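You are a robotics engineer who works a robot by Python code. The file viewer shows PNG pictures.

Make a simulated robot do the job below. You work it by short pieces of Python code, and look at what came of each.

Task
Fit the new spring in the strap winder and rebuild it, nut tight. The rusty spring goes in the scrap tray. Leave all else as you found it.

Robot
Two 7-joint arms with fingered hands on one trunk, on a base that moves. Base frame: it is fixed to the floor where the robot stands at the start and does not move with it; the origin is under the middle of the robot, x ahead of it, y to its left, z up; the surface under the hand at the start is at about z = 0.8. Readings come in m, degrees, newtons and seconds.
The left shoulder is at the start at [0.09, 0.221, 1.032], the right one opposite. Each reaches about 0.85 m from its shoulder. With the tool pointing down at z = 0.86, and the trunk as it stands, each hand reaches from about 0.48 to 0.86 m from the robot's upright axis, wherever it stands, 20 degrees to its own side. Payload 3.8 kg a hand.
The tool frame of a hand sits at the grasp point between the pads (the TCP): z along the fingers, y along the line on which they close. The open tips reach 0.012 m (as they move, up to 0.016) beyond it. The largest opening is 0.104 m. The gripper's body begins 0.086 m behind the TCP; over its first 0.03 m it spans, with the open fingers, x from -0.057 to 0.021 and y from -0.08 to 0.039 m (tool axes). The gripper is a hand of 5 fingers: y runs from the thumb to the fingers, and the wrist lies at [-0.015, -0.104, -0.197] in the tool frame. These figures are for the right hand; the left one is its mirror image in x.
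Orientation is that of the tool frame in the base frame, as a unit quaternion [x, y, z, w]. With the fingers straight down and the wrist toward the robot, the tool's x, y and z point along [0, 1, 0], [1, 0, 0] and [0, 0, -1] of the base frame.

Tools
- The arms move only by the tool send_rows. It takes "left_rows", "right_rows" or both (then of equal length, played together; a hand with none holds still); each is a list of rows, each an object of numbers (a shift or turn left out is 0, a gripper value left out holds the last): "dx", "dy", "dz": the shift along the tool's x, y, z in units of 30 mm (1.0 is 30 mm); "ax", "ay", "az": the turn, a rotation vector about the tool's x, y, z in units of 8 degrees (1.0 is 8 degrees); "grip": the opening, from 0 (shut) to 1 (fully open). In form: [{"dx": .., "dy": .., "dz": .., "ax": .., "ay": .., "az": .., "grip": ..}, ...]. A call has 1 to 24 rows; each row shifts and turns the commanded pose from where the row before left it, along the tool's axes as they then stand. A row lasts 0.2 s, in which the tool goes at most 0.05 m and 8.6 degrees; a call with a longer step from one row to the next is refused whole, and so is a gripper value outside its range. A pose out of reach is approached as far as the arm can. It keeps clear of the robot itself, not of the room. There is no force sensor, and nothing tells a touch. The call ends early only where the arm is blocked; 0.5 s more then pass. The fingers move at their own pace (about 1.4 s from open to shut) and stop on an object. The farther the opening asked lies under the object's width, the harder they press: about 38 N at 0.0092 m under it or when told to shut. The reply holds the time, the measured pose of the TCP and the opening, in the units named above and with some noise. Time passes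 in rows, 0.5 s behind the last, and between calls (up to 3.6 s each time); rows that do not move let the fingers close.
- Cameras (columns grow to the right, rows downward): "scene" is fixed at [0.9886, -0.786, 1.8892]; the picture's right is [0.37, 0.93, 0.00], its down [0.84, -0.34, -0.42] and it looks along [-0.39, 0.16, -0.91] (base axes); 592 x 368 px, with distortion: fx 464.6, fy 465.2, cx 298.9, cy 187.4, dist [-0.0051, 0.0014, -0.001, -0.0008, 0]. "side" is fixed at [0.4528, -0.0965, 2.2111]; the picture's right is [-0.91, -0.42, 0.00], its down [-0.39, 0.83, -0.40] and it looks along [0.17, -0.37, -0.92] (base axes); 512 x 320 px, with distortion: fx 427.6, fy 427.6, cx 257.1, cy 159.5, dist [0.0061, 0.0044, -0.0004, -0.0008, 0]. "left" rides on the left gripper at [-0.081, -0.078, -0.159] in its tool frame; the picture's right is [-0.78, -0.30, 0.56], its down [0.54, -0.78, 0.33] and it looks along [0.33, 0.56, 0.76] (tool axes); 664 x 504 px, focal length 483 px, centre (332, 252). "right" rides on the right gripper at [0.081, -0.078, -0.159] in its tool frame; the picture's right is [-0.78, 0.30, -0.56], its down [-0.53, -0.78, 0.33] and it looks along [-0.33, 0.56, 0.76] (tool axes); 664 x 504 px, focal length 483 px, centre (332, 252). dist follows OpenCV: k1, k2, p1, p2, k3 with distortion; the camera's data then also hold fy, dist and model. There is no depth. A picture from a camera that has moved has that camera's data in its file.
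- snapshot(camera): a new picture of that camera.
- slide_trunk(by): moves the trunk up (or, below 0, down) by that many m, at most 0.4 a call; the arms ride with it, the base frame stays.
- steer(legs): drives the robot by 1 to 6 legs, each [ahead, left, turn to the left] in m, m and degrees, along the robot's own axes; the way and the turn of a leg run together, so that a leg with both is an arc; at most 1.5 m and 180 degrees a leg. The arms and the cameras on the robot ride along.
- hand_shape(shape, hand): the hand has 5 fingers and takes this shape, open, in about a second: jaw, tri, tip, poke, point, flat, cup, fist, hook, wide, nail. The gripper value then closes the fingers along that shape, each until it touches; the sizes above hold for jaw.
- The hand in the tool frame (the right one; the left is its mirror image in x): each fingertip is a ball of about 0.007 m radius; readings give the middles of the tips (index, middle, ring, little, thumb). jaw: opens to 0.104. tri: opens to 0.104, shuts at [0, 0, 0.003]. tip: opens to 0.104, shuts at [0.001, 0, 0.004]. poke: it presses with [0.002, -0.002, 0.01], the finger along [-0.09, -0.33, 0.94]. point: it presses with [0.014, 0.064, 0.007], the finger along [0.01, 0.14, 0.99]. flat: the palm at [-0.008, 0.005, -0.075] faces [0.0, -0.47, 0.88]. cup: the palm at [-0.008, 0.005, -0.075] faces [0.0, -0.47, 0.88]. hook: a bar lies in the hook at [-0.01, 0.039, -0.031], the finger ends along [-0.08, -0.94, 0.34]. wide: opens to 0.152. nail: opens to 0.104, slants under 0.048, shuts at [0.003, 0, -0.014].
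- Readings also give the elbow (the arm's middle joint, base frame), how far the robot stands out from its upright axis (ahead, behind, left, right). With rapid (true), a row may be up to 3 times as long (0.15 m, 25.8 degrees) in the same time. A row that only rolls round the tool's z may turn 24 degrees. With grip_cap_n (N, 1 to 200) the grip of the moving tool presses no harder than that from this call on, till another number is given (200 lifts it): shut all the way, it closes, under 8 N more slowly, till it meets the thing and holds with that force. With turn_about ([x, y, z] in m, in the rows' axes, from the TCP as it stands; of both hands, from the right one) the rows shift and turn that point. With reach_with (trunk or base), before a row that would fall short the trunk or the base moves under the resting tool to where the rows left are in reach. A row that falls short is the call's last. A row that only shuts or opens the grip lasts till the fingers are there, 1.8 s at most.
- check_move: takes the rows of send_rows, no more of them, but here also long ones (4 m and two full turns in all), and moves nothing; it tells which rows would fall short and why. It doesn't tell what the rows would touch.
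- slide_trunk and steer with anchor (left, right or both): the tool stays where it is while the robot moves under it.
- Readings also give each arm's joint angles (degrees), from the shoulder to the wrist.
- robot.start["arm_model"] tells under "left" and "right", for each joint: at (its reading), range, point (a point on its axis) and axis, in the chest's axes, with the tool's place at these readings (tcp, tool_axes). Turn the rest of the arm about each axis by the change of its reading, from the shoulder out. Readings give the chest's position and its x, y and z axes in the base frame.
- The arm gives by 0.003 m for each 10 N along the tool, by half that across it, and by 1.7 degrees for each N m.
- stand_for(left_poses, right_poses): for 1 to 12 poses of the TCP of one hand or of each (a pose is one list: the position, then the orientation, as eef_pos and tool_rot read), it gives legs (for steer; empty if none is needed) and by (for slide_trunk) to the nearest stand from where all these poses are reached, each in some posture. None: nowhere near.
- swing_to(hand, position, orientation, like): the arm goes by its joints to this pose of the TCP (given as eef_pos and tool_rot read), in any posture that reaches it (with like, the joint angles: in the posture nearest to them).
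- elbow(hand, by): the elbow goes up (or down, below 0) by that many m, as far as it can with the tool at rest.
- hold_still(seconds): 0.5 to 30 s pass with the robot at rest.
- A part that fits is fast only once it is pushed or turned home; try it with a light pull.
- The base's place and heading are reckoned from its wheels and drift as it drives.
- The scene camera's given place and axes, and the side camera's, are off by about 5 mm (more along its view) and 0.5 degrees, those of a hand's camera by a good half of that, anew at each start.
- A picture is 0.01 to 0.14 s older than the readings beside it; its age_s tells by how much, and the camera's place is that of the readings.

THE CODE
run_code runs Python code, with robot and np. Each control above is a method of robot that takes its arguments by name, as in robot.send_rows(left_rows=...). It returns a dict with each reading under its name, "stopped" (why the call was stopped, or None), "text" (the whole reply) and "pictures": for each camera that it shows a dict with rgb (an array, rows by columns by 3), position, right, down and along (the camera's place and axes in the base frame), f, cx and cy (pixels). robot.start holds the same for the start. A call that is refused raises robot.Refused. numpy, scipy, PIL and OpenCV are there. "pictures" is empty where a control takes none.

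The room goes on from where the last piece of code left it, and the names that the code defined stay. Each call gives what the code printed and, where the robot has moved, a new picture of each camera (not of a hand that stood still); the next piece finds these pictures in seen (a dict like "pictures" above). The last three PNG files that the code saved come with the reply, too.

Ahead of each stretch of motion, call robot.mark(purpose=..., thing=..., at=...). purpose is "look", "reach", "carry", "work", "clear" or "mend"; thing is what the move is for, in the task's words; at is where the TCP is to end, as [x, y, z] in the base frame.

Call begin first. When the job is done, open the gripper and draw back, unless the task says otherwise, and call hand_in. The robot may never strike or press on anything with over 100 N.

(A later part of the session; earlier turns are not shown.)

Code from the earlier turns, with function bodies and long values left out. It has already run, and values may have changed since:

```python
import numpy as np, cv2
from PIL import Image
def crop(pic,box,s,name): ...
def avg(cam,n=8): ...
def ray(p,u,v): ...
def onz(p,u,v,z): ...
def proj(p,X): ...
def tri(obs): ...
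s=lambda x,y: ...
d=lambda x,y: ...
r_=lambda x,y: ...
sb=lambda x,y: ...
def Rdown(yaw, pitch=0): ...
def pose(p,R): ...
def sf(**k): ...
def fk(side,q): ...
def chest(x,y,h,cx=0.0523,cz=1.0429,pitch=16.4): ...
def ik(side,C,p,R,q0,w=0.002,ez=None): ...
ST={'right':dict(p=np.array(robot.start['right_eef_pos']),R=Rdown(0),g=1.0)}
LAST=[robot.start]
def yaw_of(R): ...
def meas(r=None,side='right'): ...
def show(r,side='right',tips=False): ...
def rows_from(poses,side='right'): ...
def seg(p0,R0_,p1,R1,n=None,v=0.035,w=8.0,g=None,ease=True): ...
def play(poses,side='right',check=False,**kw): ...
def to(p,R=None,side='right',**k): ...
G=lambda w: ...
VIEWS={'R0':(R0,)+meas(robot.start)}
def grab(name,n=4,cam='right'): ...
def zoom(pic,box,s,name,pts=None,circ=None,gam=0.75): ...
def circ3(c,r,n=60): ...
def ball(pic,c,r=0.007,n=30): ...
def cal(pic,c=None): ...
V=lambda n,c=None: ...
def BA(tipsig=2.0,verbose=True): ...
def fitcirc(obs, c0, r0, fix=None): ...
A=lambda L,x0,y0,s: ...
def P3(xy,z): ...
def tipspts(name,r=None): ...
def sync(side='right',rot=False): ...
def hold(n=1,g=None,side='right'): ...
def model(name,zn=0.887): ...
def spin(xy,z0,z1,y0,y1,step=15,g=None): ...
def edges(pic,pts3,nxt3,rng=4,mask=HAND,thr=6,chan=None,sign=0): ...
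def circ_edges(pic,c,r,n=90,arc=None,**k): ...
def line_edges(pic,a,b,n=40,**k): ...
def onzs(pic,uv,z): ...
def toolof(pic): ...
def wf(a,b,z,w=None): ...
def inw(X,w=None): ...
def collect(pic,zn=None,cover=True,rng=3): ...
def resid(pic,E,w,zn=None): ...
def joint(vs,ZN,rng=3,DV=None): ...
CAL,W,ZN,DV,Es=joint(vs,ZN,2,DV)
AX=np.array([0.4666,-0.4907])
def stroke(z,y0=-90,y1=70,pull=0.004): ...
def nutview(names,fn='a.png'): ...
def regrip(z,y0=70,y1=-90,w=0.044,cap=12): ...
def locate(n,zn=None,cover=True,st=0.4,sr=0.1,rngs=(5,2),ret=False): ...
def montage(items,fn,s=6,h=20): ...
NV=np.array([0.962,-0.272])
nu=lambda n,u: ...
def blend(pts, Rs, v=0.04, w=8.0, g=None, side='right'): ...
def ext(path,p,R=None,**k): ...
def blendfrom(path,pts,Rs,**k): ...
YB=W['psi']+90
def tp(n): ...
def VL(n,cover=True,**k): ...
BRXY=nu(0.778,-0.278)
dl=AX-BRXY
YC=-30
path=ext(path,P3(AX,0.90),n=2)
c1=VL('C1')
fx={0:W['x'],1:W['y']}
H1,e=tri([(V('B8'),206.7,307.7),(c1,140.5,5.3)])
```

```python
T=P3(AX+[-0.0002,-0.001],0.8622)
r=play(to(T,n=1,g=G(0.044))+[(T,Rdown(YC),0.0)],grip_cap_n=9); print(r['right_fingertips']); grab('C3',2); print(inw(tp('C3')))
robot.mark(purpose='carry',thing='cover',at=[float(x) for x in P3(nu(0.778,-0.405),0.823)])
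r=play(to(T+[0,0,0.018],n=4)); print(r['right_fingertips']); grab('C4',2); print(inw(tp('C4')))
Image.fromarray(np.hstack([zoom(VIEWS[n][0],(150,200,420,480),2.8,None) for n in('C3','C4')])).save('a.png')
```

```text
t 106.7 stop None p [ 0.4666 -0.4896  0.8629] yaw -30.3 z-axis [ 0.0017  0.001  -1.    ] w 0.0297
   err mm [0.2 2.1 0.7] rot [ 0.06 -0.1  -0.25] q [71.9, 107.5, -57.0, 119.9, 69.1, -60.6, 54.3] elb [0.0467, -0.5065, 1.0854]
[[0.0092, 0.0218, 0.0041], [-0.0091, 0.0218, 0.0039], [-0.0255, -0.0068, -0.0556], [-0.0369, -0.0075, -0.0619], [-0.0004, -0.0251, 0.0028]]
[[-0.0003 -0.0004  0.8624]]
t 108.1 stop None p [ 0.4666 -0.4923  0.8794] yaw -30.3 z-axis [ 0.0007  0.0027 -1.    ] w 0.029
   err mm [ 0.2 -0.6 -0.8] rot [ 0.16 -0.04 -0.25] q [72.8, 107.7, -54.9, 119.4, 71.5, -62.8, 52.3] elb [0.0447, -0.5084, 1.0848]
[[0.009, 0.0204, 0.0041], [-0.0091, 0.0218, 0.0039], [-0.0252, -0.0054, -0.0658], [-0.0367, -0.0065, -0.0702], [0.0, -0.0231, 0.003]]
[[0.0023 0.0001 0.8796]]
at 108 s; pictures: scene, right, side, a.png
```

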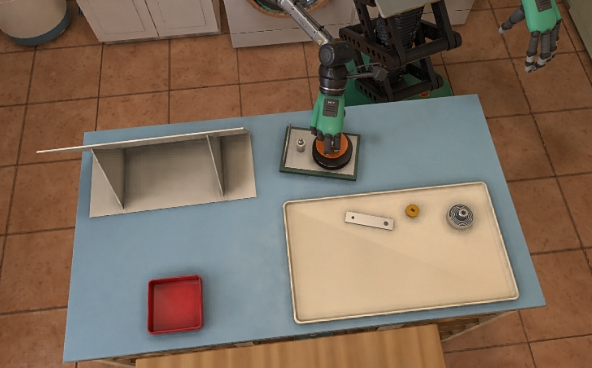

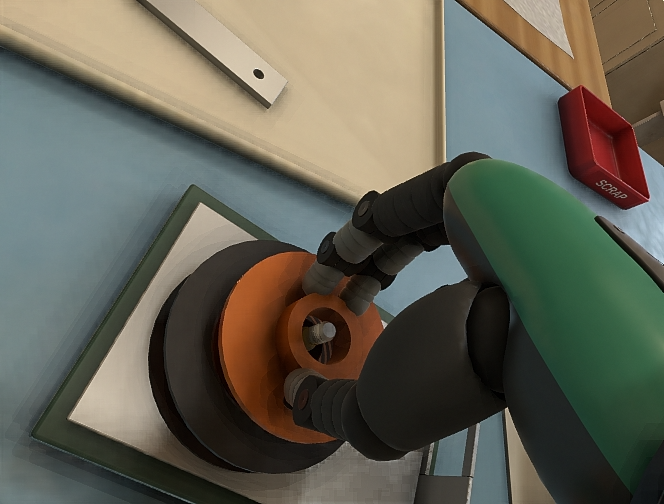

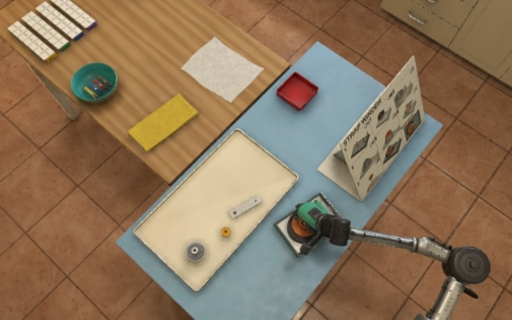

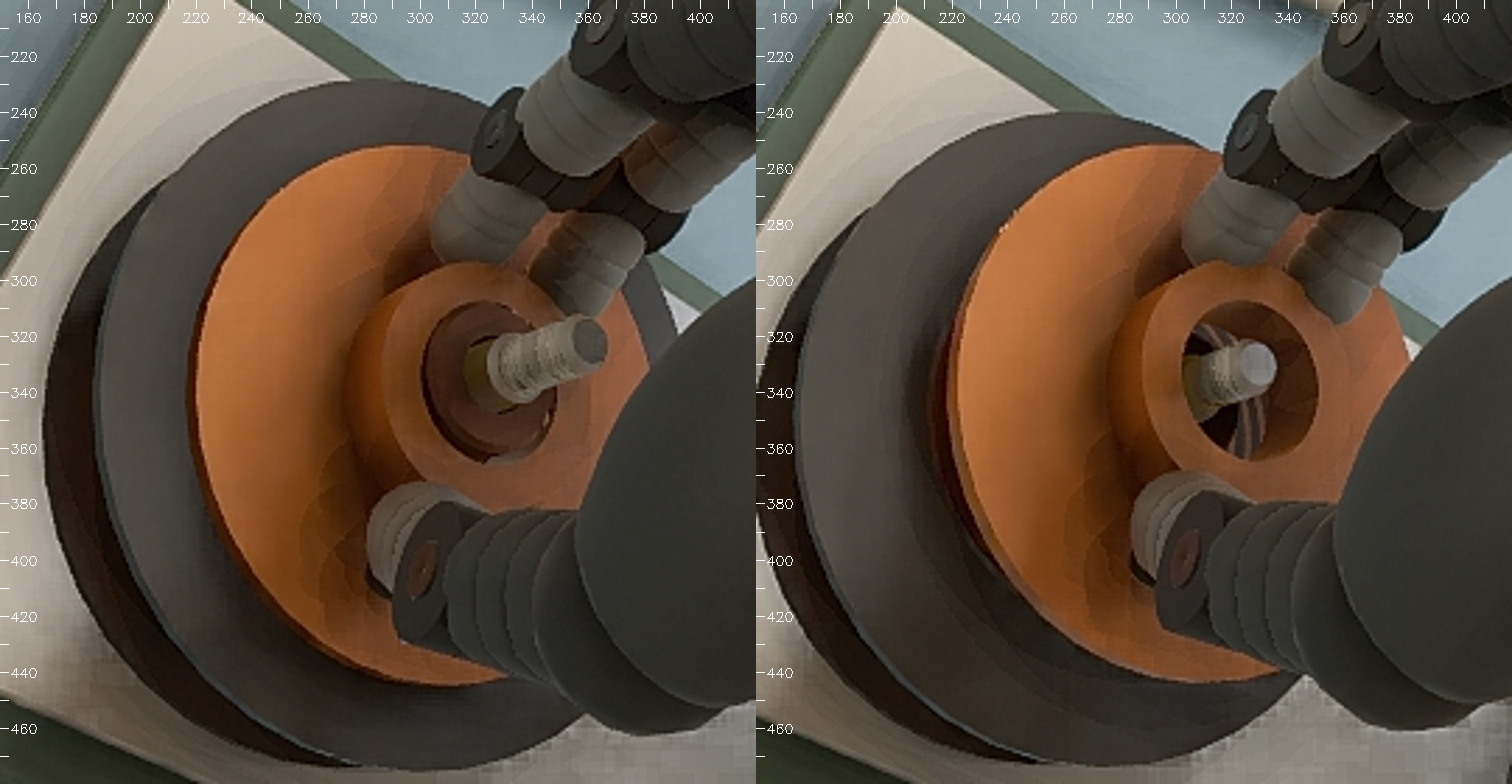

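```python
CVXY=nu(0.778,-0.405); p0=ST['right']['p'][:2]; dl=CVXY-p0
path=blend([P3(p0,0.917),P3(p0+dl*0.15,0.924),P3(p0+dl*0.55,0.91),P3(p0+dl*0.92,0.87),P3(CVXY,0.848)],[Rdown(YC)]*5,v=0.025)
path=ext(path,P3(CVXY,0.8205),n=4)
r=play(path); print(r['right_fingertips']); grab('C5',2); print(tp('C5'))
Image.fromarray(np.hstack([zoom(VIEWS[n][0],(150,200,420,480),2.8,None) for n in('C4','C5')])).save('a.png')
```

```text
t 111.6 stop None p [ 0.6377 -0.6016  0.8208] yaw -30.3 z-axis [ 0.0017  0.001  -1.    ] w 0.0304
   err mm [-0.6 -0.4  0.3] rot [ 0.06 -0.1  -0.25] q [75.3, 64.4, -43.7, 60.8, 56.8, -64.1, 21.9] elb [0.2251, -0.4746, 0.977]
[[0.0082, 0.0203, 0.0043], [-0.0091, 0.0218, 0.0039], [-0.0252, -0.0054, -0.0658], [-0.0364, -0.0065, -0.0711], [0.0, -0.0231, 0.003]]
[ 0.6379 -0.601   0.8213]
at 112 s; pictures: scene, right, side, a.png
```

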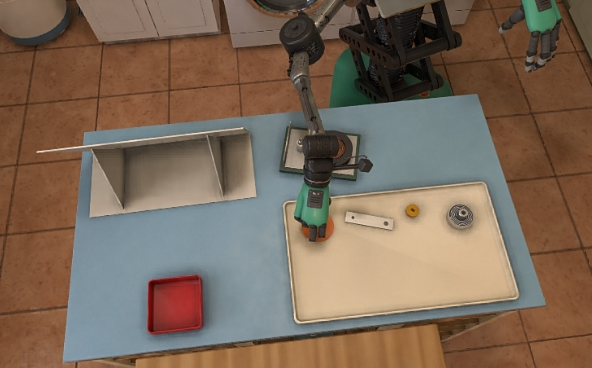

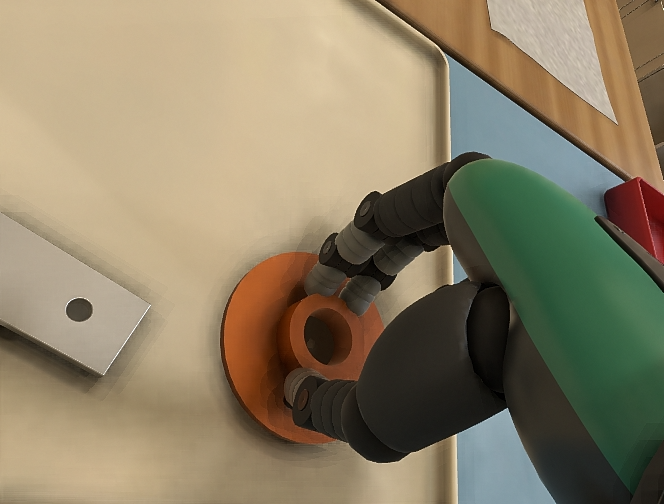

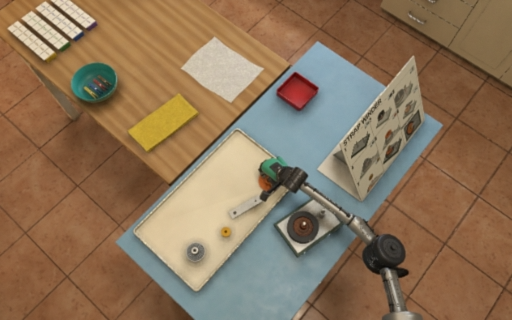

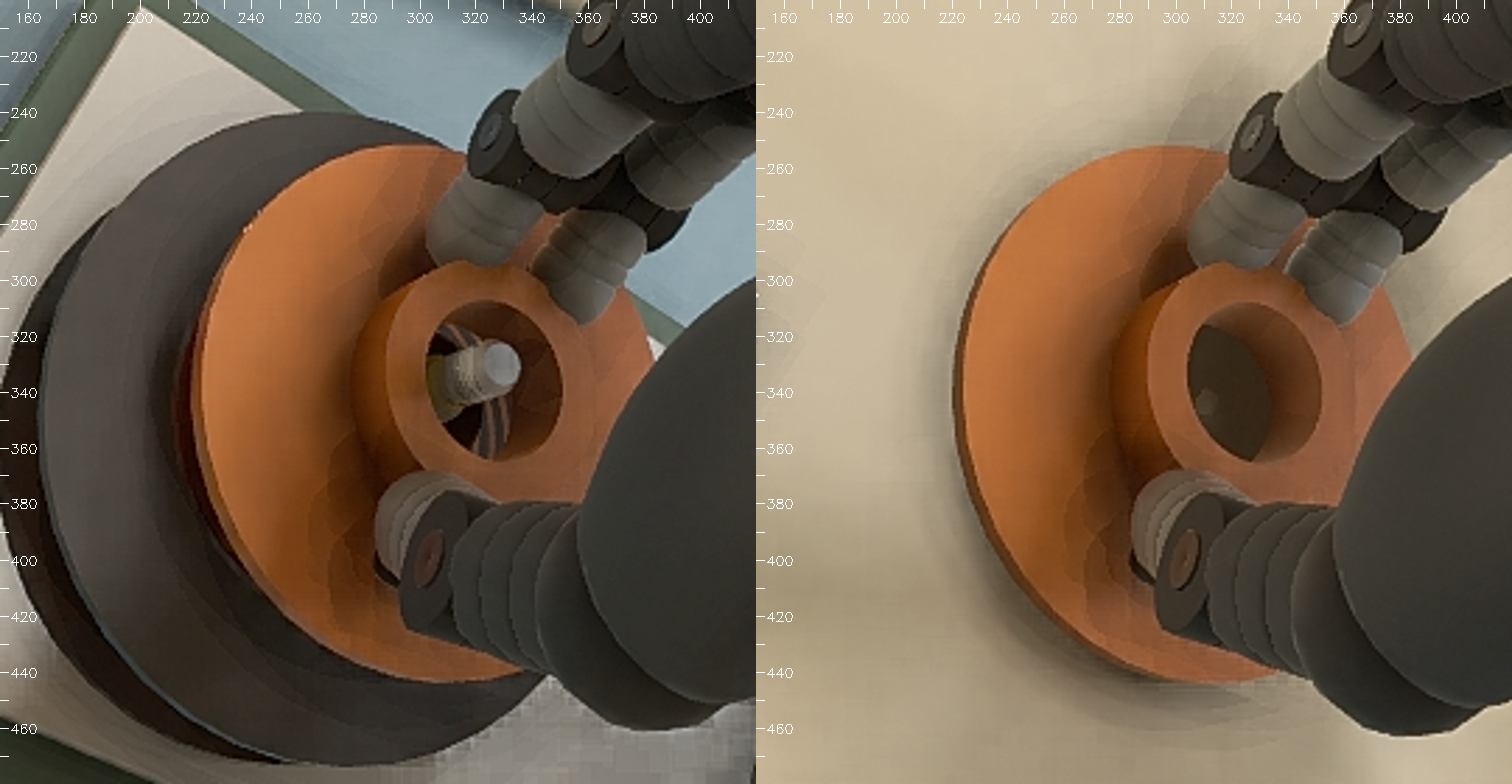

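```python
robot.mark(purpose='clear',thing='cover',at=[float(CVXY[0]),float(CVXY[1]),0.855])
r=play(hold(1,G(0.052))+seg(ST['right']['p'],Rdown(YC),P3(CVXY,0.855),Rdown(YC),n=2)); grab('C6',2)
robot.mark(purpose='reach',thing='rusty spring',at=[float(AX[0]),float(AX[1]),0.857])
dl=AX-CVXY
path=blend([P3(CVXY+dl*0.15,0.885),P3(CVXY+dl*0.5,0.915),P3(CVXY+dl*0.85,0.92),P3(AX,0.912)],[Rdown(YC)]*4,v=0.035,g=G(0.048))
path=ext(path,P3(AX,0.90),n=2)
r=play(path); grab('S1',2); print(tp('S1'), locate('S1',cover=False))
zoom(VIEWS['S1'][0],(140,230,380,470),4.5,'a.png'); zoom(VIEWS['C6'][0],(0,0,664,504),1.5,'b.png')
```

```text
t 113.7 stop None p [ 0.6368 -0.6003  0.8563] yaw -30.3 z-axis [ 0.  0. -1.] w 0.0519
   err mm [-1.5  0.9  1.3] rot [ 0.    0.   -0.25] q [78.9, 64.5, -42.6, 61.5, 56.2, -68.7, 20.8] elb [0.2275, -0.4746, 0.9886]
t 116.2 stop None p [ 0.4665 -0.4891  0.9024] yaw -30.3 z-axis [ 0.0017  0.001  -1.    ] w 0.0483
   err mm [-0.1  1.6  2.4] rot [ 0.06 -0.1  -0.25] q [72.8, 108.0, -50.9, 119.2, 74.1, -65.8, 50.9] elb [0.0422, -0.5058, 1.0847]
[ 0.4646 -0.4896  0.9023] (array([-0.1243, -0.02  ,  0.7203,  0.0283,  0.0235, -0.0017]), np.float64(0.888))
at 116 s; pictures: scene, right, side, a.png, b.png
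```

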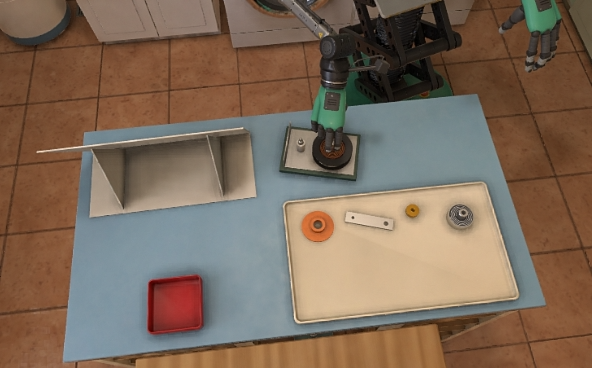

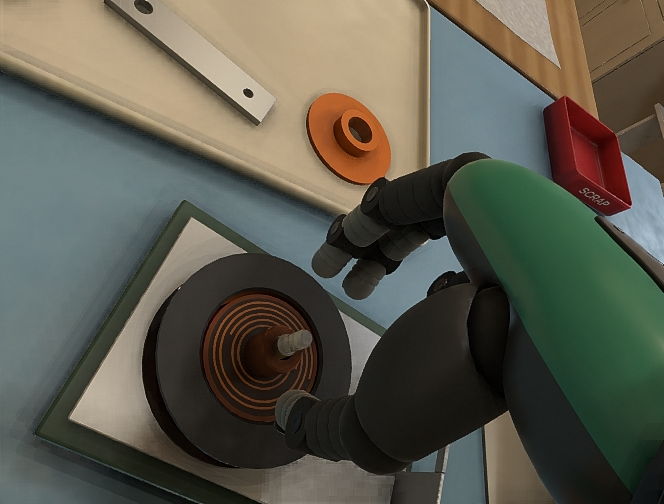

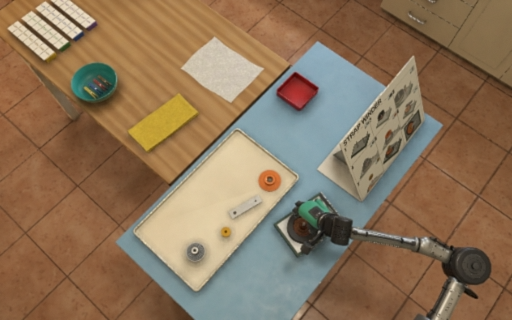

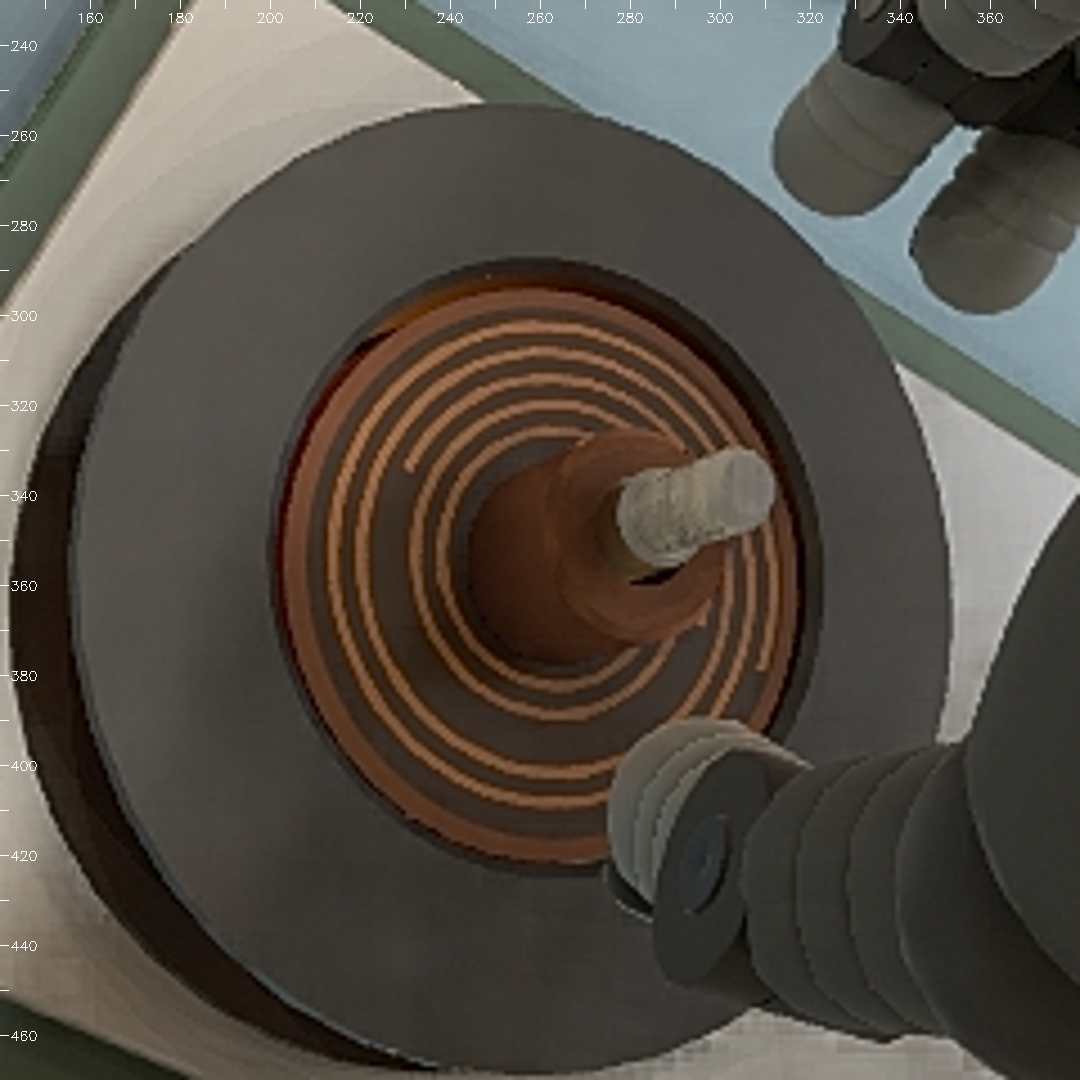

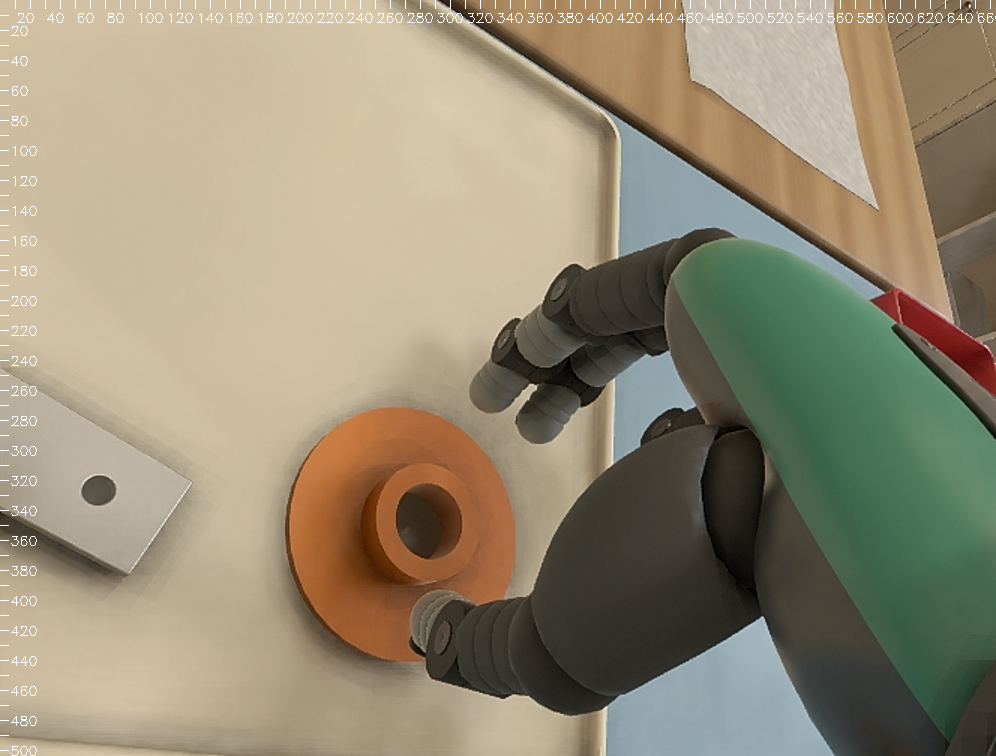

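```python
s1=VL('S1',cover=False)
print('rusty rim',fitcirc([(s1,A([(283,550),(320,415),(400,330),(520,285),(640,320),(760,440),(797,580),(340,730),(440,830),(560,864)],140,230,4.5))],P3(AX,0.843),0.031,fx))
print('drum mouth',fitcirc([(s1,A([(268,550),(320,380),(420,285),(530,257),(660,295),(780,420),(822,570),(330,740),(440,846),(560,876)],140,230,4.5))],P3(AX,0.845),0.033,fx))
print('hub top',fitcirc([(s1,A([(546,530),(565,460),(630,428),(680,445),(570,605),(640,641),(700,612),(722,560)],140,230,4.5))],P3(AX,0.863),0.011,fx))
r=play(to(P3(AX,0.8595),n=5,g=G(0.04))); grab('S2',2); print(inw(tp('S2')))
zoom(VIEWS['S2'][0],(200,220,420,440),4.5,'a.png')
```

```text
rusty rim (array([ 0.4666, -0.4907,  0.8431,  0.031 ]), 0.48)
drum mouth (array([ 0.4666, -0.4907,  0.8456,  0.0333]), 0.22)
hub top (array([ 0.4666, -0.4907,  0.8615,  0.0108]), 0.42)
t 117.5 stop None p [ 0.4677 -0.4894  0.8622] yaw -30.3 z-axis [ 0.0007  0.0027 -1.    ] w 0.0392
   err mm [1.1 1.3 2.7] rot [ 0.16 -0.04 -0.25] q [70.1, 108.1, -55.5, 120.1, 69.6, -60.0, 54.6] elb [0.0446, -0.5062, 1.0872]
[[ 0.0007 -0.0015  0.8606]]
at 118 s; pictures: scene, right, side, a.png
```

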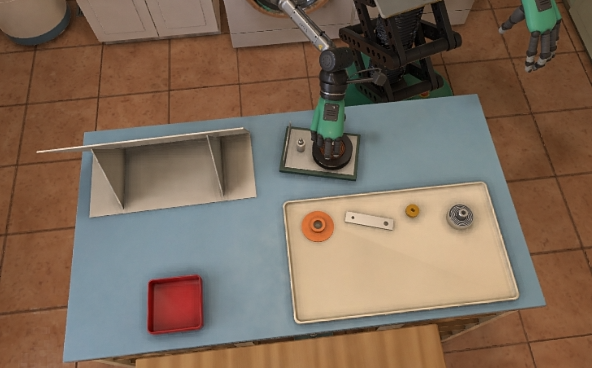

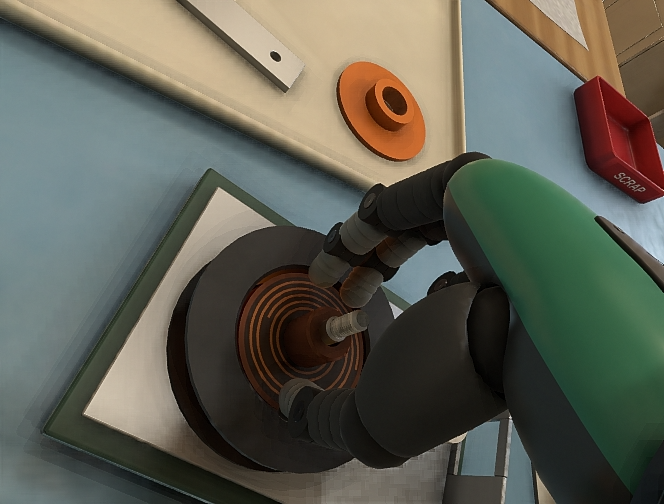

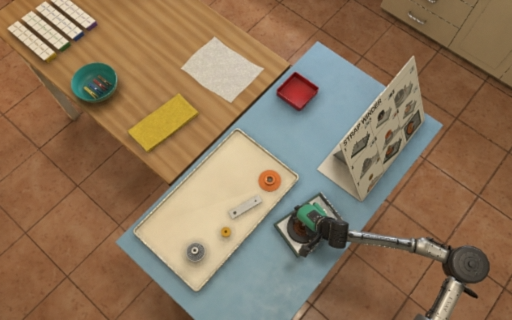

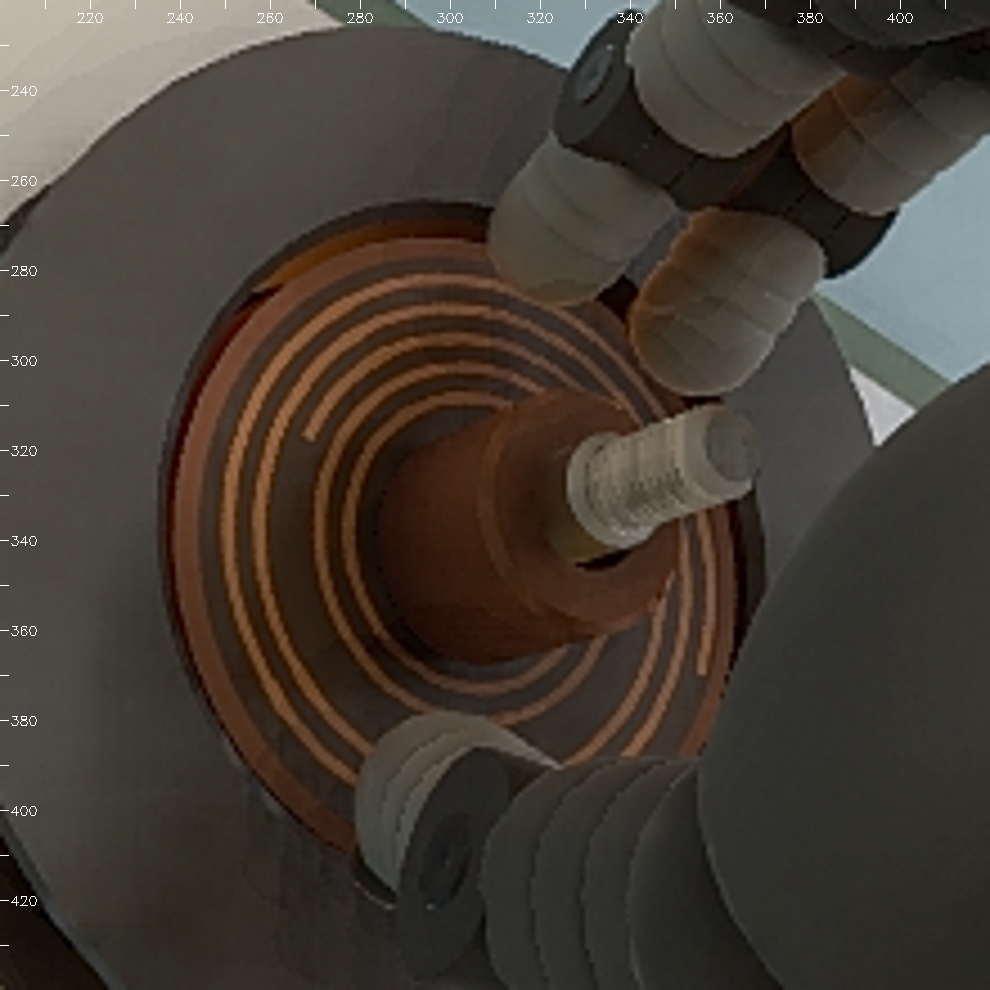

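```python
T=P3(AX+[0.0008,-0.0006],0.858)
r=play(to(T,n=1,g=G(0.03))+[(T,Rdown(YC),0.0)],grip_cap_n=10); print(r['right_fingertips']); grab('S3',2); print(inw(tp('S3')))
robot.mark(purpose='carry',thing='rusty spring',at=[0.69,-0.97,0.845])
r=play(to(P3(AX+[0.0005,0.0],0.892),n=6)); print(r['right_fingertips']); grab('S4',2); print(inw(tp('S4')))
Image.fromarray(np.hstack([zoom(VIEWS[n][0],(130,200,420,480),2.7,None) for n in('S3','S4')])).save('a.png')
```

```text
t 119.4 stop None p [ 0.4676 -0.4907  0.8589] yaw -30.3 z-axis [ 0.0017  0.001  -1.    ] w 0.0126
   err mm [0.2 0.6 0.9] rot [ 0.06 -0.1  -0.25] q [69.9, 108.0, -55.8, 120.0, 69.2, -59.6, 54.8] elb [0.0468, -0.5024, 1.0853]
[[0.0088, 0.0118, 0.004], [-0.0088, 0.0128, 0.0047], [-0.0246, -0.007, -0.0607], [-0.0362, -0.0088, -0.0654], [0.0, -0.017, 0.0028]]
[[-0.0006  0.0011  0.8586]]
t 121.1 stop None p [ 0.4684 -0.4911  0.8928] yaw -30.3 z-axis [ 0.0017  0.001  -1.    ] w 0.013
   err mm [ 1.3 -0.4  0.8] rot [ 0.06 -0.1  -0.25] q [71.4, 107.8, -51.3, 119.0, 73.2, -64.3, 51.6] elb [0.0465, -0.5095, 1.0852]
[[0.0085, 0.0106, 0.0038], [-0.0083, 0.0117, 0.0036], [-0.0252, -0.0042, -0.066], [-0.0369, -0.0061, -0.0719], [0.0005, -0.0172, 0.003]]
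[[-0.0004  0.0017  0.8928]]
at 121 s; pictures: scene, right, side, a.png
```

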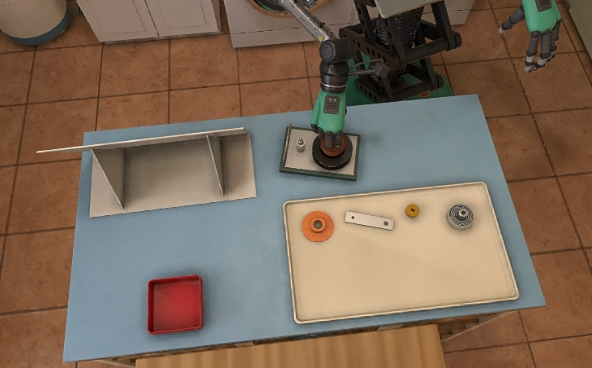

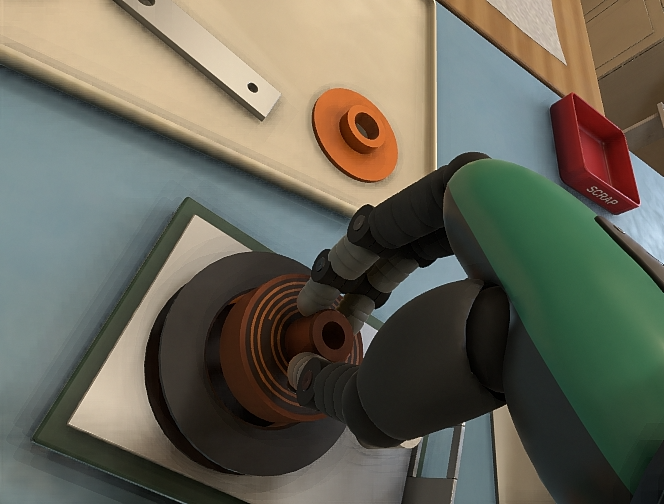

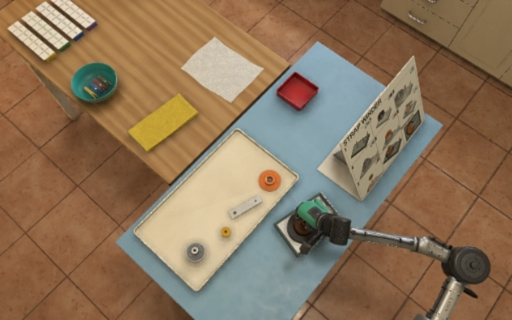

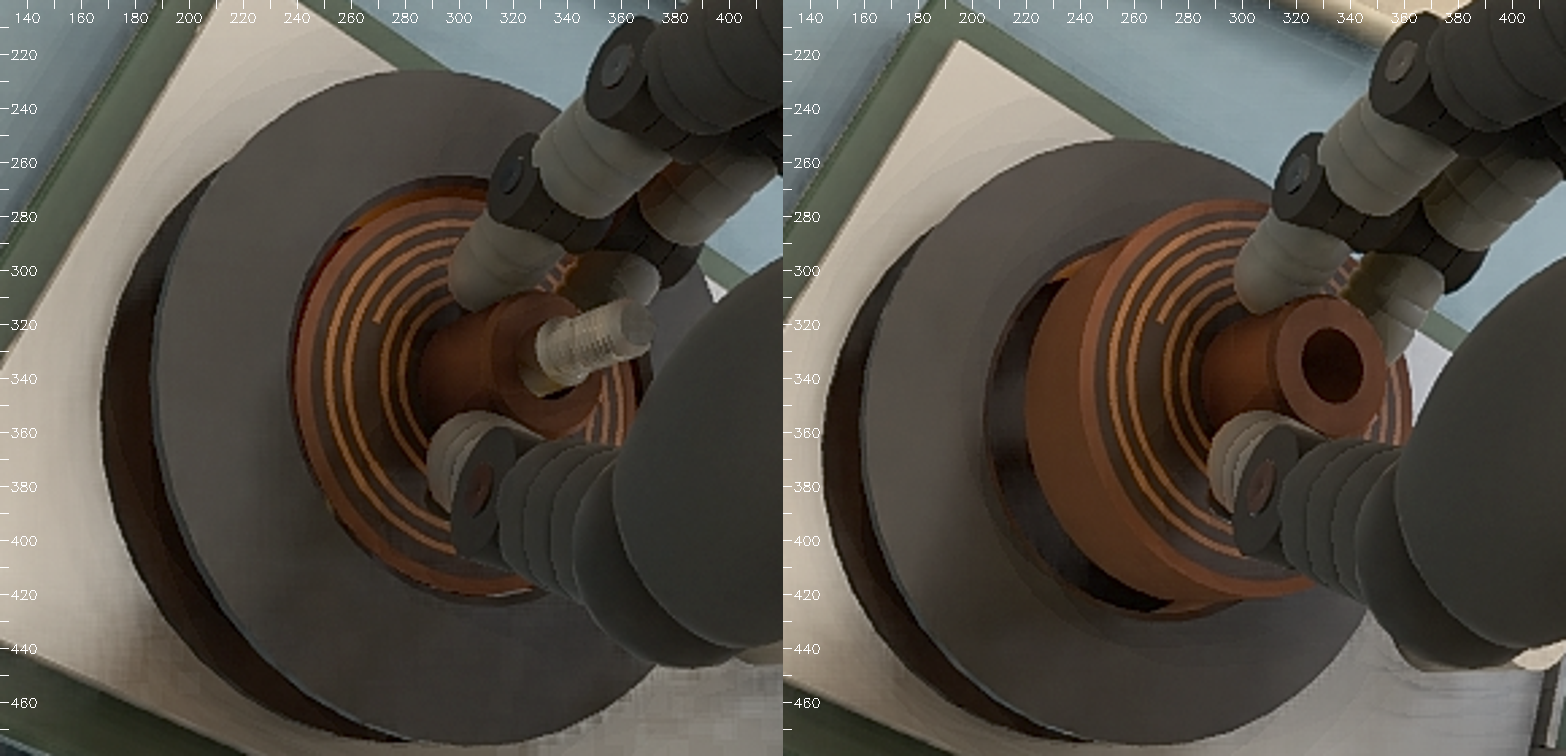

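```python
r=play(to(P3(AX+[0.0003,0.0],0.942),n=5)); grab('S5',2)
r=robot.slide_trunk(by=0.2); LAST[0]=r; print(r['text'])
grab('S6',1)
zoom(VIEWS['S5'][0],(100,200,420,504),3,'a.png')
```

```text
t 122.5 stop None p [ 0.4678 -0.4891  0.9433] yaw -30.3 z-axis [-0.001   0.0017 -1.    ] w 0.013
   err mm [0.9 1.6 1.3] rot [ 0.1   0.06 -0.25] q [73.3, 105.8, -43.6, 116.6, 77.5, -72.9, 47.7] elb [0.0508, -0.5063, 1.0838]
t: 125.5
left_eef_pos: [0.4951, -0.0575, 1.2539]
left_tool_rot: [0.707, 0.707, 0.001, 0.0]
left_gripper_width: 0.1035
left_shape: jaw
left_fingertips: [[-0.006, 0.0583, 0.0027], [0.0109, 0.0593, 0.0042], [0.0281, 0.0596, 0.0001], [0.0431, 0.0575, -0.0197], [0.0003, -0.0591, 0.0011]]
left_joint angles: [89.3, 2.2, -51.2, 86.5, 41.9, -114.5, 58.5]
left_elbow: [0.3161, 0.2095, 1.2522]
right_eef_pos: [0.4676, -0.4918, 1.1411]
right_tool_rot: [0.867, 0.498, -0.002, -0.002]
right_gripper_width: 0.0147
right_shape: tri
right_fingertips: [[0.0085, 0.0106, 0.0038], [-0.0089, 0.0132, 0.0037], [-0.0252, -0.0042, -0.066], [-0.0369, -0.0061, -0.0719], [-0.0003, -0.0173, 0.0027]]
right_joint angles: [47.7, 88.3, -29.6, 105.0, 66.5, -79.2, 45.7]
right_elbow: [0.0563, -0.5157, 1.2535]
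trunk travel left (down, up): [-0.325, 0.131]
robot x, y, heading: [0.0005, 0.0006, 0.1]
stands out: [0.571, 0.316, 0.295, 0.573]
chest position: [-0.0145, -0.0005, 1.2525]
chest axes: [[0.9988, 0.0, -0.0487], [0.0, 1.0, 0.0003], [0.0487, -0.0003, 0.9988]]
at 126 s; pictures: scene, right, left, side, a.png
```

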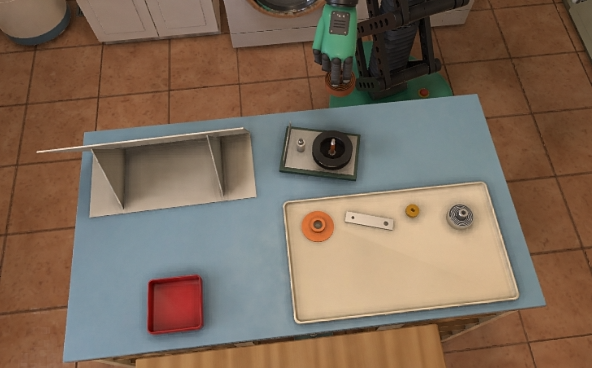

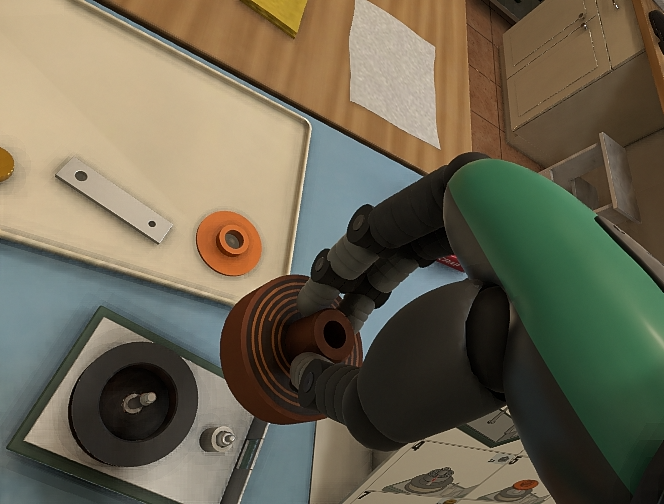

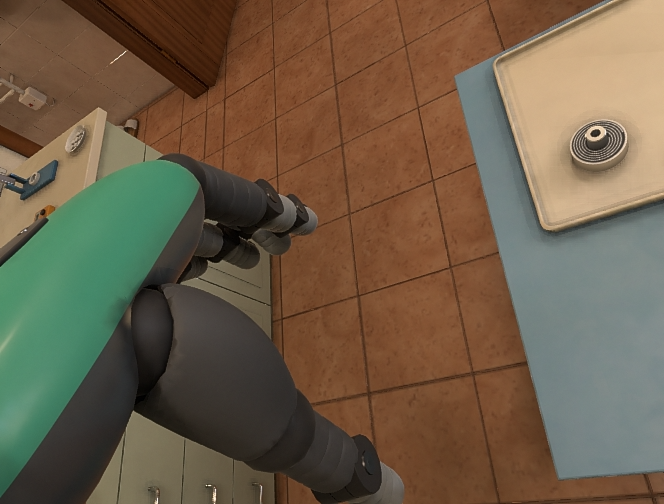

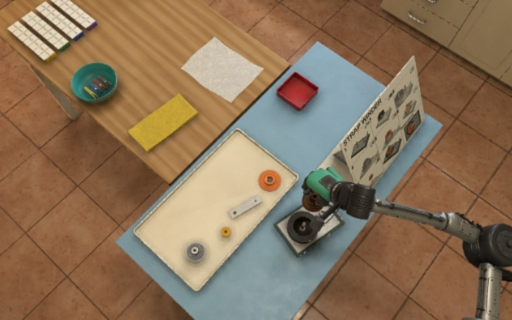

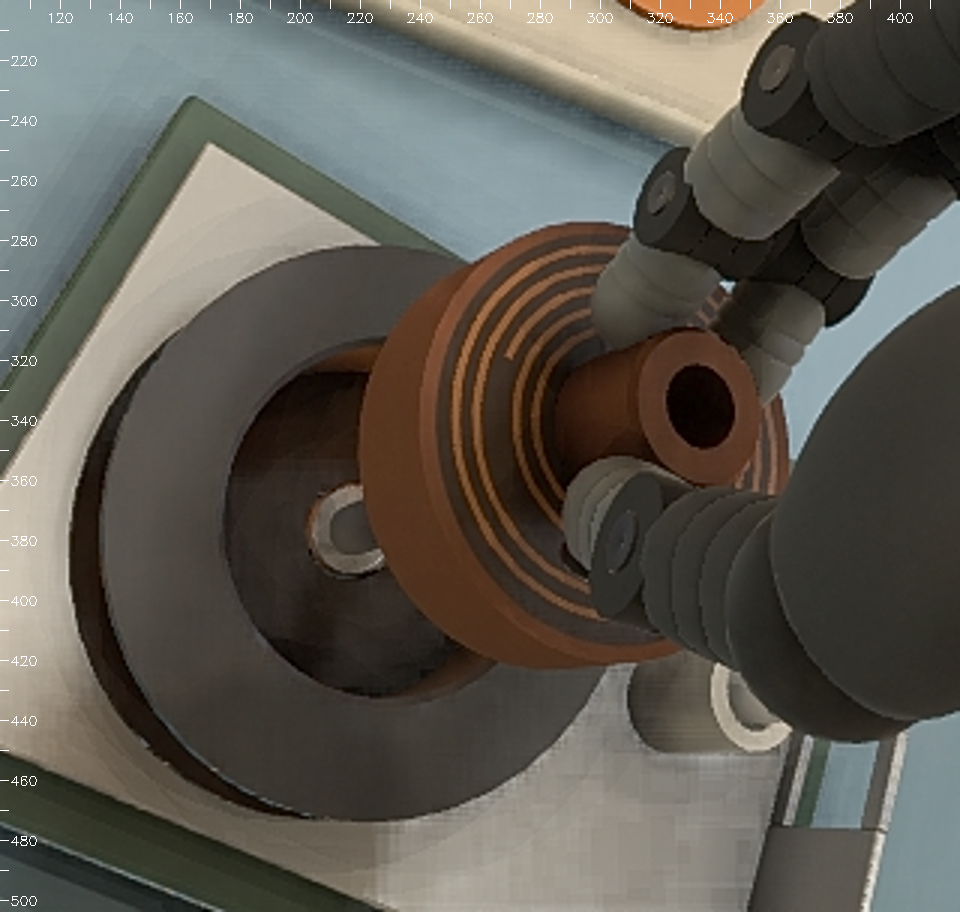

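```python
ST['right']['p']=ST['right']['p']+[0,0,0.2]
montage([(n,[0.696,-0.975,0.815]) for n in('R4','B3','S1')],'a.png',s=3.4,h=75)
Image.fromarray(seen['scene']['rgb']).crop((280,0,520,130)).resize((1440,780),Image.BICUBIC).save('b.png')
bA=np.array([0.4654,-0.7024,1.063]); bB=np.array([0.3588,-1.1121,1.060])
def segdist(p,q,a,b):
    t=np.linspace(0,1,60)[:,None]; P_=p+(q-p)*t; u=(b-a); s_=np.clip((P_-a)@u/(u@u),0,1)[:,None]
    return np.linalg.norm(P_-(a+u*s_),axis=1).min()
qn=np.array(LAST[0]['right_joint angles']); tgt=P3(nu(0.922,-0.745),0.845)
for st in [(0,-0.525,15),(0,-0.525,25),(0,-0.525,35),(-0.02,-0.6,25),(0.015,-0.47,25),(0.015,-0.47,35)]:
    C=chest(*st,cx=-0.0145,cz=1.2525,pitch=2.8); print(st,'n',round(np.array(st[:2])@NV,3))
    for yaw,pit in ((-20,0),(-20,8)):
        for ez in (None,1.3):
            q,e,ea,pts=ik('right',C,tgt,Rdown(yaw,pit),qn,ez=ez)
            print('   ',yaw,pit,ez,np.round(q),round(e,4),round(ea,1),'elbow',np.round(pts[3],2),'clear',round(segdist(pts[3],pts[5],bA,bB),3))
```

```text
Traceback (most recent call last):
  File "code46", line 3, in <module>
    montage([(n,[0.696,-0.975,0.815]) for n in('R4','B3','S1')],'a.png',s=3.4,h=75)
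    ~~~~~~~^^^^^^^^^^^^^^^^^^^^^^^^^^^^^^^^^^^^^^^^^^^^^^^^^^^^^^^^^^^^^^^^^^^^^^^^
  File "code27", line 7, in montage
    im=zoom(pic,(u-h,v-h,u+h,v+h),s,None); cv2.putText(im,'%s %d,%d'%(n if isinstance(n,str) else '',u-h,v-h),(30,2*h*s-8),0,0.5,(0,255,255),1); ims.append(im)
                                           ~~~~~~~~~~~^^^^^^^^^^^^^^^^^^^^^^^^^^^^^^^^^^^^^^^^^^^^^^^^^^^^^^^^^^^^^^^^^^^^^^^^^^^^^^^^^^^^^^^^^
cv2.error: OpenCV(4.12.0) :-1: error: (-5:Bad argument) in function 'putText'
> Overload resolution failed:
>  - Can't parse 'org'. Sequence item with index 1 has a wrong type
>  - Can't parse 'org'. Sequence item with index 1 has a wrong type
at 126 s; pictures: none, as the robot has not moved
```

```python
print(ST['right']['p'])
montage([(n,[0.696,-0.975,0.815]) for n in('R4','B3','S1')],'a.png',s=4,h=72)
Image.fromarray(seen['scene']['rgb']).crop((280,0,520,130)).resize((1440,780),Image.BICUBIC).save('b.png')
bA=np.array([0.4654,-0.7024,1.063]); bB=np.array([0.3588,-1.1121,1.060])
def segdist(p,q,a,b):
    t=np.linspace(0,1,60)[:,None]; P_=p+(q-p)*t; u=(b-a); s_=np.clip((P_-a)@u/(u@u),0,1)[:,None]
    return np.linalg.norm(P_-(a+u*s_),axis=1).min()
qn=np.array(LAST[0]['right_joint angles']); tgt=P3(nu(0.922,-0.745),0.845)
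for st in [(0,-0.525,15),(0,-0.525,25),(0,-0.525,35),(-0.02,-0.6,25),(0.015,-0.47,25),(0.015,-0.47,35)]:
    C=chest(*st,cx=-0.0145,cz=1.2525,pitch=2.8); print(st,'n',round(np.array(st[:2])@NV,3))
    for yaw,pit in ((-20,0),(-20,8)):
        for ez in (None,1.3):
            q,e,ea,pts=ik('right',C,tgt,Rdown(yaw,pit),qn,ez=ez)
            print('   ',yaw,pit,ez,np.round(q),round(e,4),round(ea,1),'elbow',np.round(pts[3],2),'clear',round(segdist(pts[3],pts[5],bA,bB),3))
```

```text
[ 0.4669 -0.4907  1.142 ]
(0, -0.525, 15) n 0.143
    -20 0 None [ 42.  58. -43.  53.  50. -43.  32.] 0.0 0.0 elbow [ 0.26 -0.93  1.13] clear 0.029
    -20 0 1.3 [  96.   55. -147.   53.   98.  -18.   46.] 0.0001 0.0 elbow [ 0.32 -0.91  1.23] clear 0.086
    -20 8 None [ 34.  61. -41.  61.  39. -36.  46.] 0.0 0.0 elbow [ 0.24 -0.94  1.13] clear 0.014
    -20 8 1.3 [  97.   59. -147.   61.   49.  -16.   92.] 0.0 0.0 elbow [ 0.31 -0.92  1.24] clear 0.069
(0, -0.525, 25) n 0.143
    -20 0 None [ 23.  77. -42.  63.  60. -35.  44.] 0.0 0.0 elbow [ 0.28 -0.95  1.18] clear 0.056
    -20 0 1.3 [ 102.   75. -147.   63.   78.  -20.   57.] 0.0002 0.0 elbow [ 0.32 -0.93  1.24] clear 0.091
    -20 8 None [ 17.  80. -43.  70.  42. -28.  67.] 0.0 0.0 elbow [ 0.27 -0.96  1.19] clear 0.045
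    -20 8 1.3 [ 103.   79. -147.   70.   39.  -19.   92.] 0.0 0.0 elbow [ 0.31 -0.94  1.24] clear 0.071
(0, -0.525, 35) n 0.143
    -20 0 None [ 21.  94. -66.  69.  72. -18.  59.] 0.0 0.0 elbow [ 0.33 -0.92  1.25] clear 0.095
    -20 0 1.3 [-37. 105. -25.  69.  76.  -7.  74.] 0.0001 0.0 elbow [ 0.36 -0.89  1.28] clear 0.112
    -20 8 None [ 30.  96. -78.  75.  29. -17. 103.] 0.0 0.0 elbow [ 0.32 -0.93  1.25] clear 0.078
    -20 8 1.3 [-11.  99. -45.  75.  20. -15. 121.] 0.0 0.0 elbow [ 0.34 -0.92  1.27] clear 0.086
(-0.02, -0.6, 25) n 0.144
    -20 0 None [ 29.  69. -41.  67.  47. -44.  52.] 0.0 0.0 elbow [ 0.28 -1.    1.15] clear 0.046
    -20 0 1.3 [ 102.   67. -147.   67.   68.  -25.   74.] 0.0 0.0 elbow [ 0.33 -0.97  1.25] clear 0.098
    -20 8 None [ 22.  72. -40.  73.  33. -40.  69.] 0.0 0.0 elbow [ 0.26 -1.01  1.16] clear 0.034
    -20 8 1.3 [ 102.   70. -147.   73.   37.  -27.  101.] 0.0 0.0 elbow [ 0.32 -0.98  1.25] clear 0.079
(0.015, -0.47, 25) n 0.142
    -20 0 None [ 19.  79. -42.  57.  74. -29.  32.] 0.0 0.0 elbow [ 0.29 -0.9   1.19] clear 0.059
    -20 0 1.3 [ 100.   78. -147.   57.   98.  -16.   34.] 0.0 0.0 elbow [ 0.32 -0.88  1.24] clear 0.086
    -20 8 None [ 16.  84. -48.  65.  52. -19.  61.] 0.0 0.0 elbow [ 0.28 -0.91  1.2 ] clear 0.051
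    -20 8 1.3 [ 102.   82. -147.   65.   47.  -12.   81.] 0.0 0.0 elbow [ 0.31 -0.9   1.23] clear 0.066
(0.015, -0.47, 35) n 0.142
    -20 0 None [ 24.  95. -75.  63. 101. -12.  32.] 0.0 0.0 elbow [ 0.34 -0.87  1.25] clear 0.095
    -20 0 1.3 [-14.  98. -44.  63. 117.  -8.  24.] 0.0001 0.0 elbow [ 0.35 -0.86  1.26] clear 0.102
    -20 8 None [ 48.  97. -99.  69.  28.  -9. 103.] 0.0 0.0 elbow [ 0.32 -0.88  1.25] clear 0.075
    -20 8 1.3 [ 19.  97. -75.  69.  12.  -8. 124.] 0.0 0.0 elbow [ 0.33 -0.87  1.26] clear 0.08
at 126 s; pictures: a.png, b.png
```

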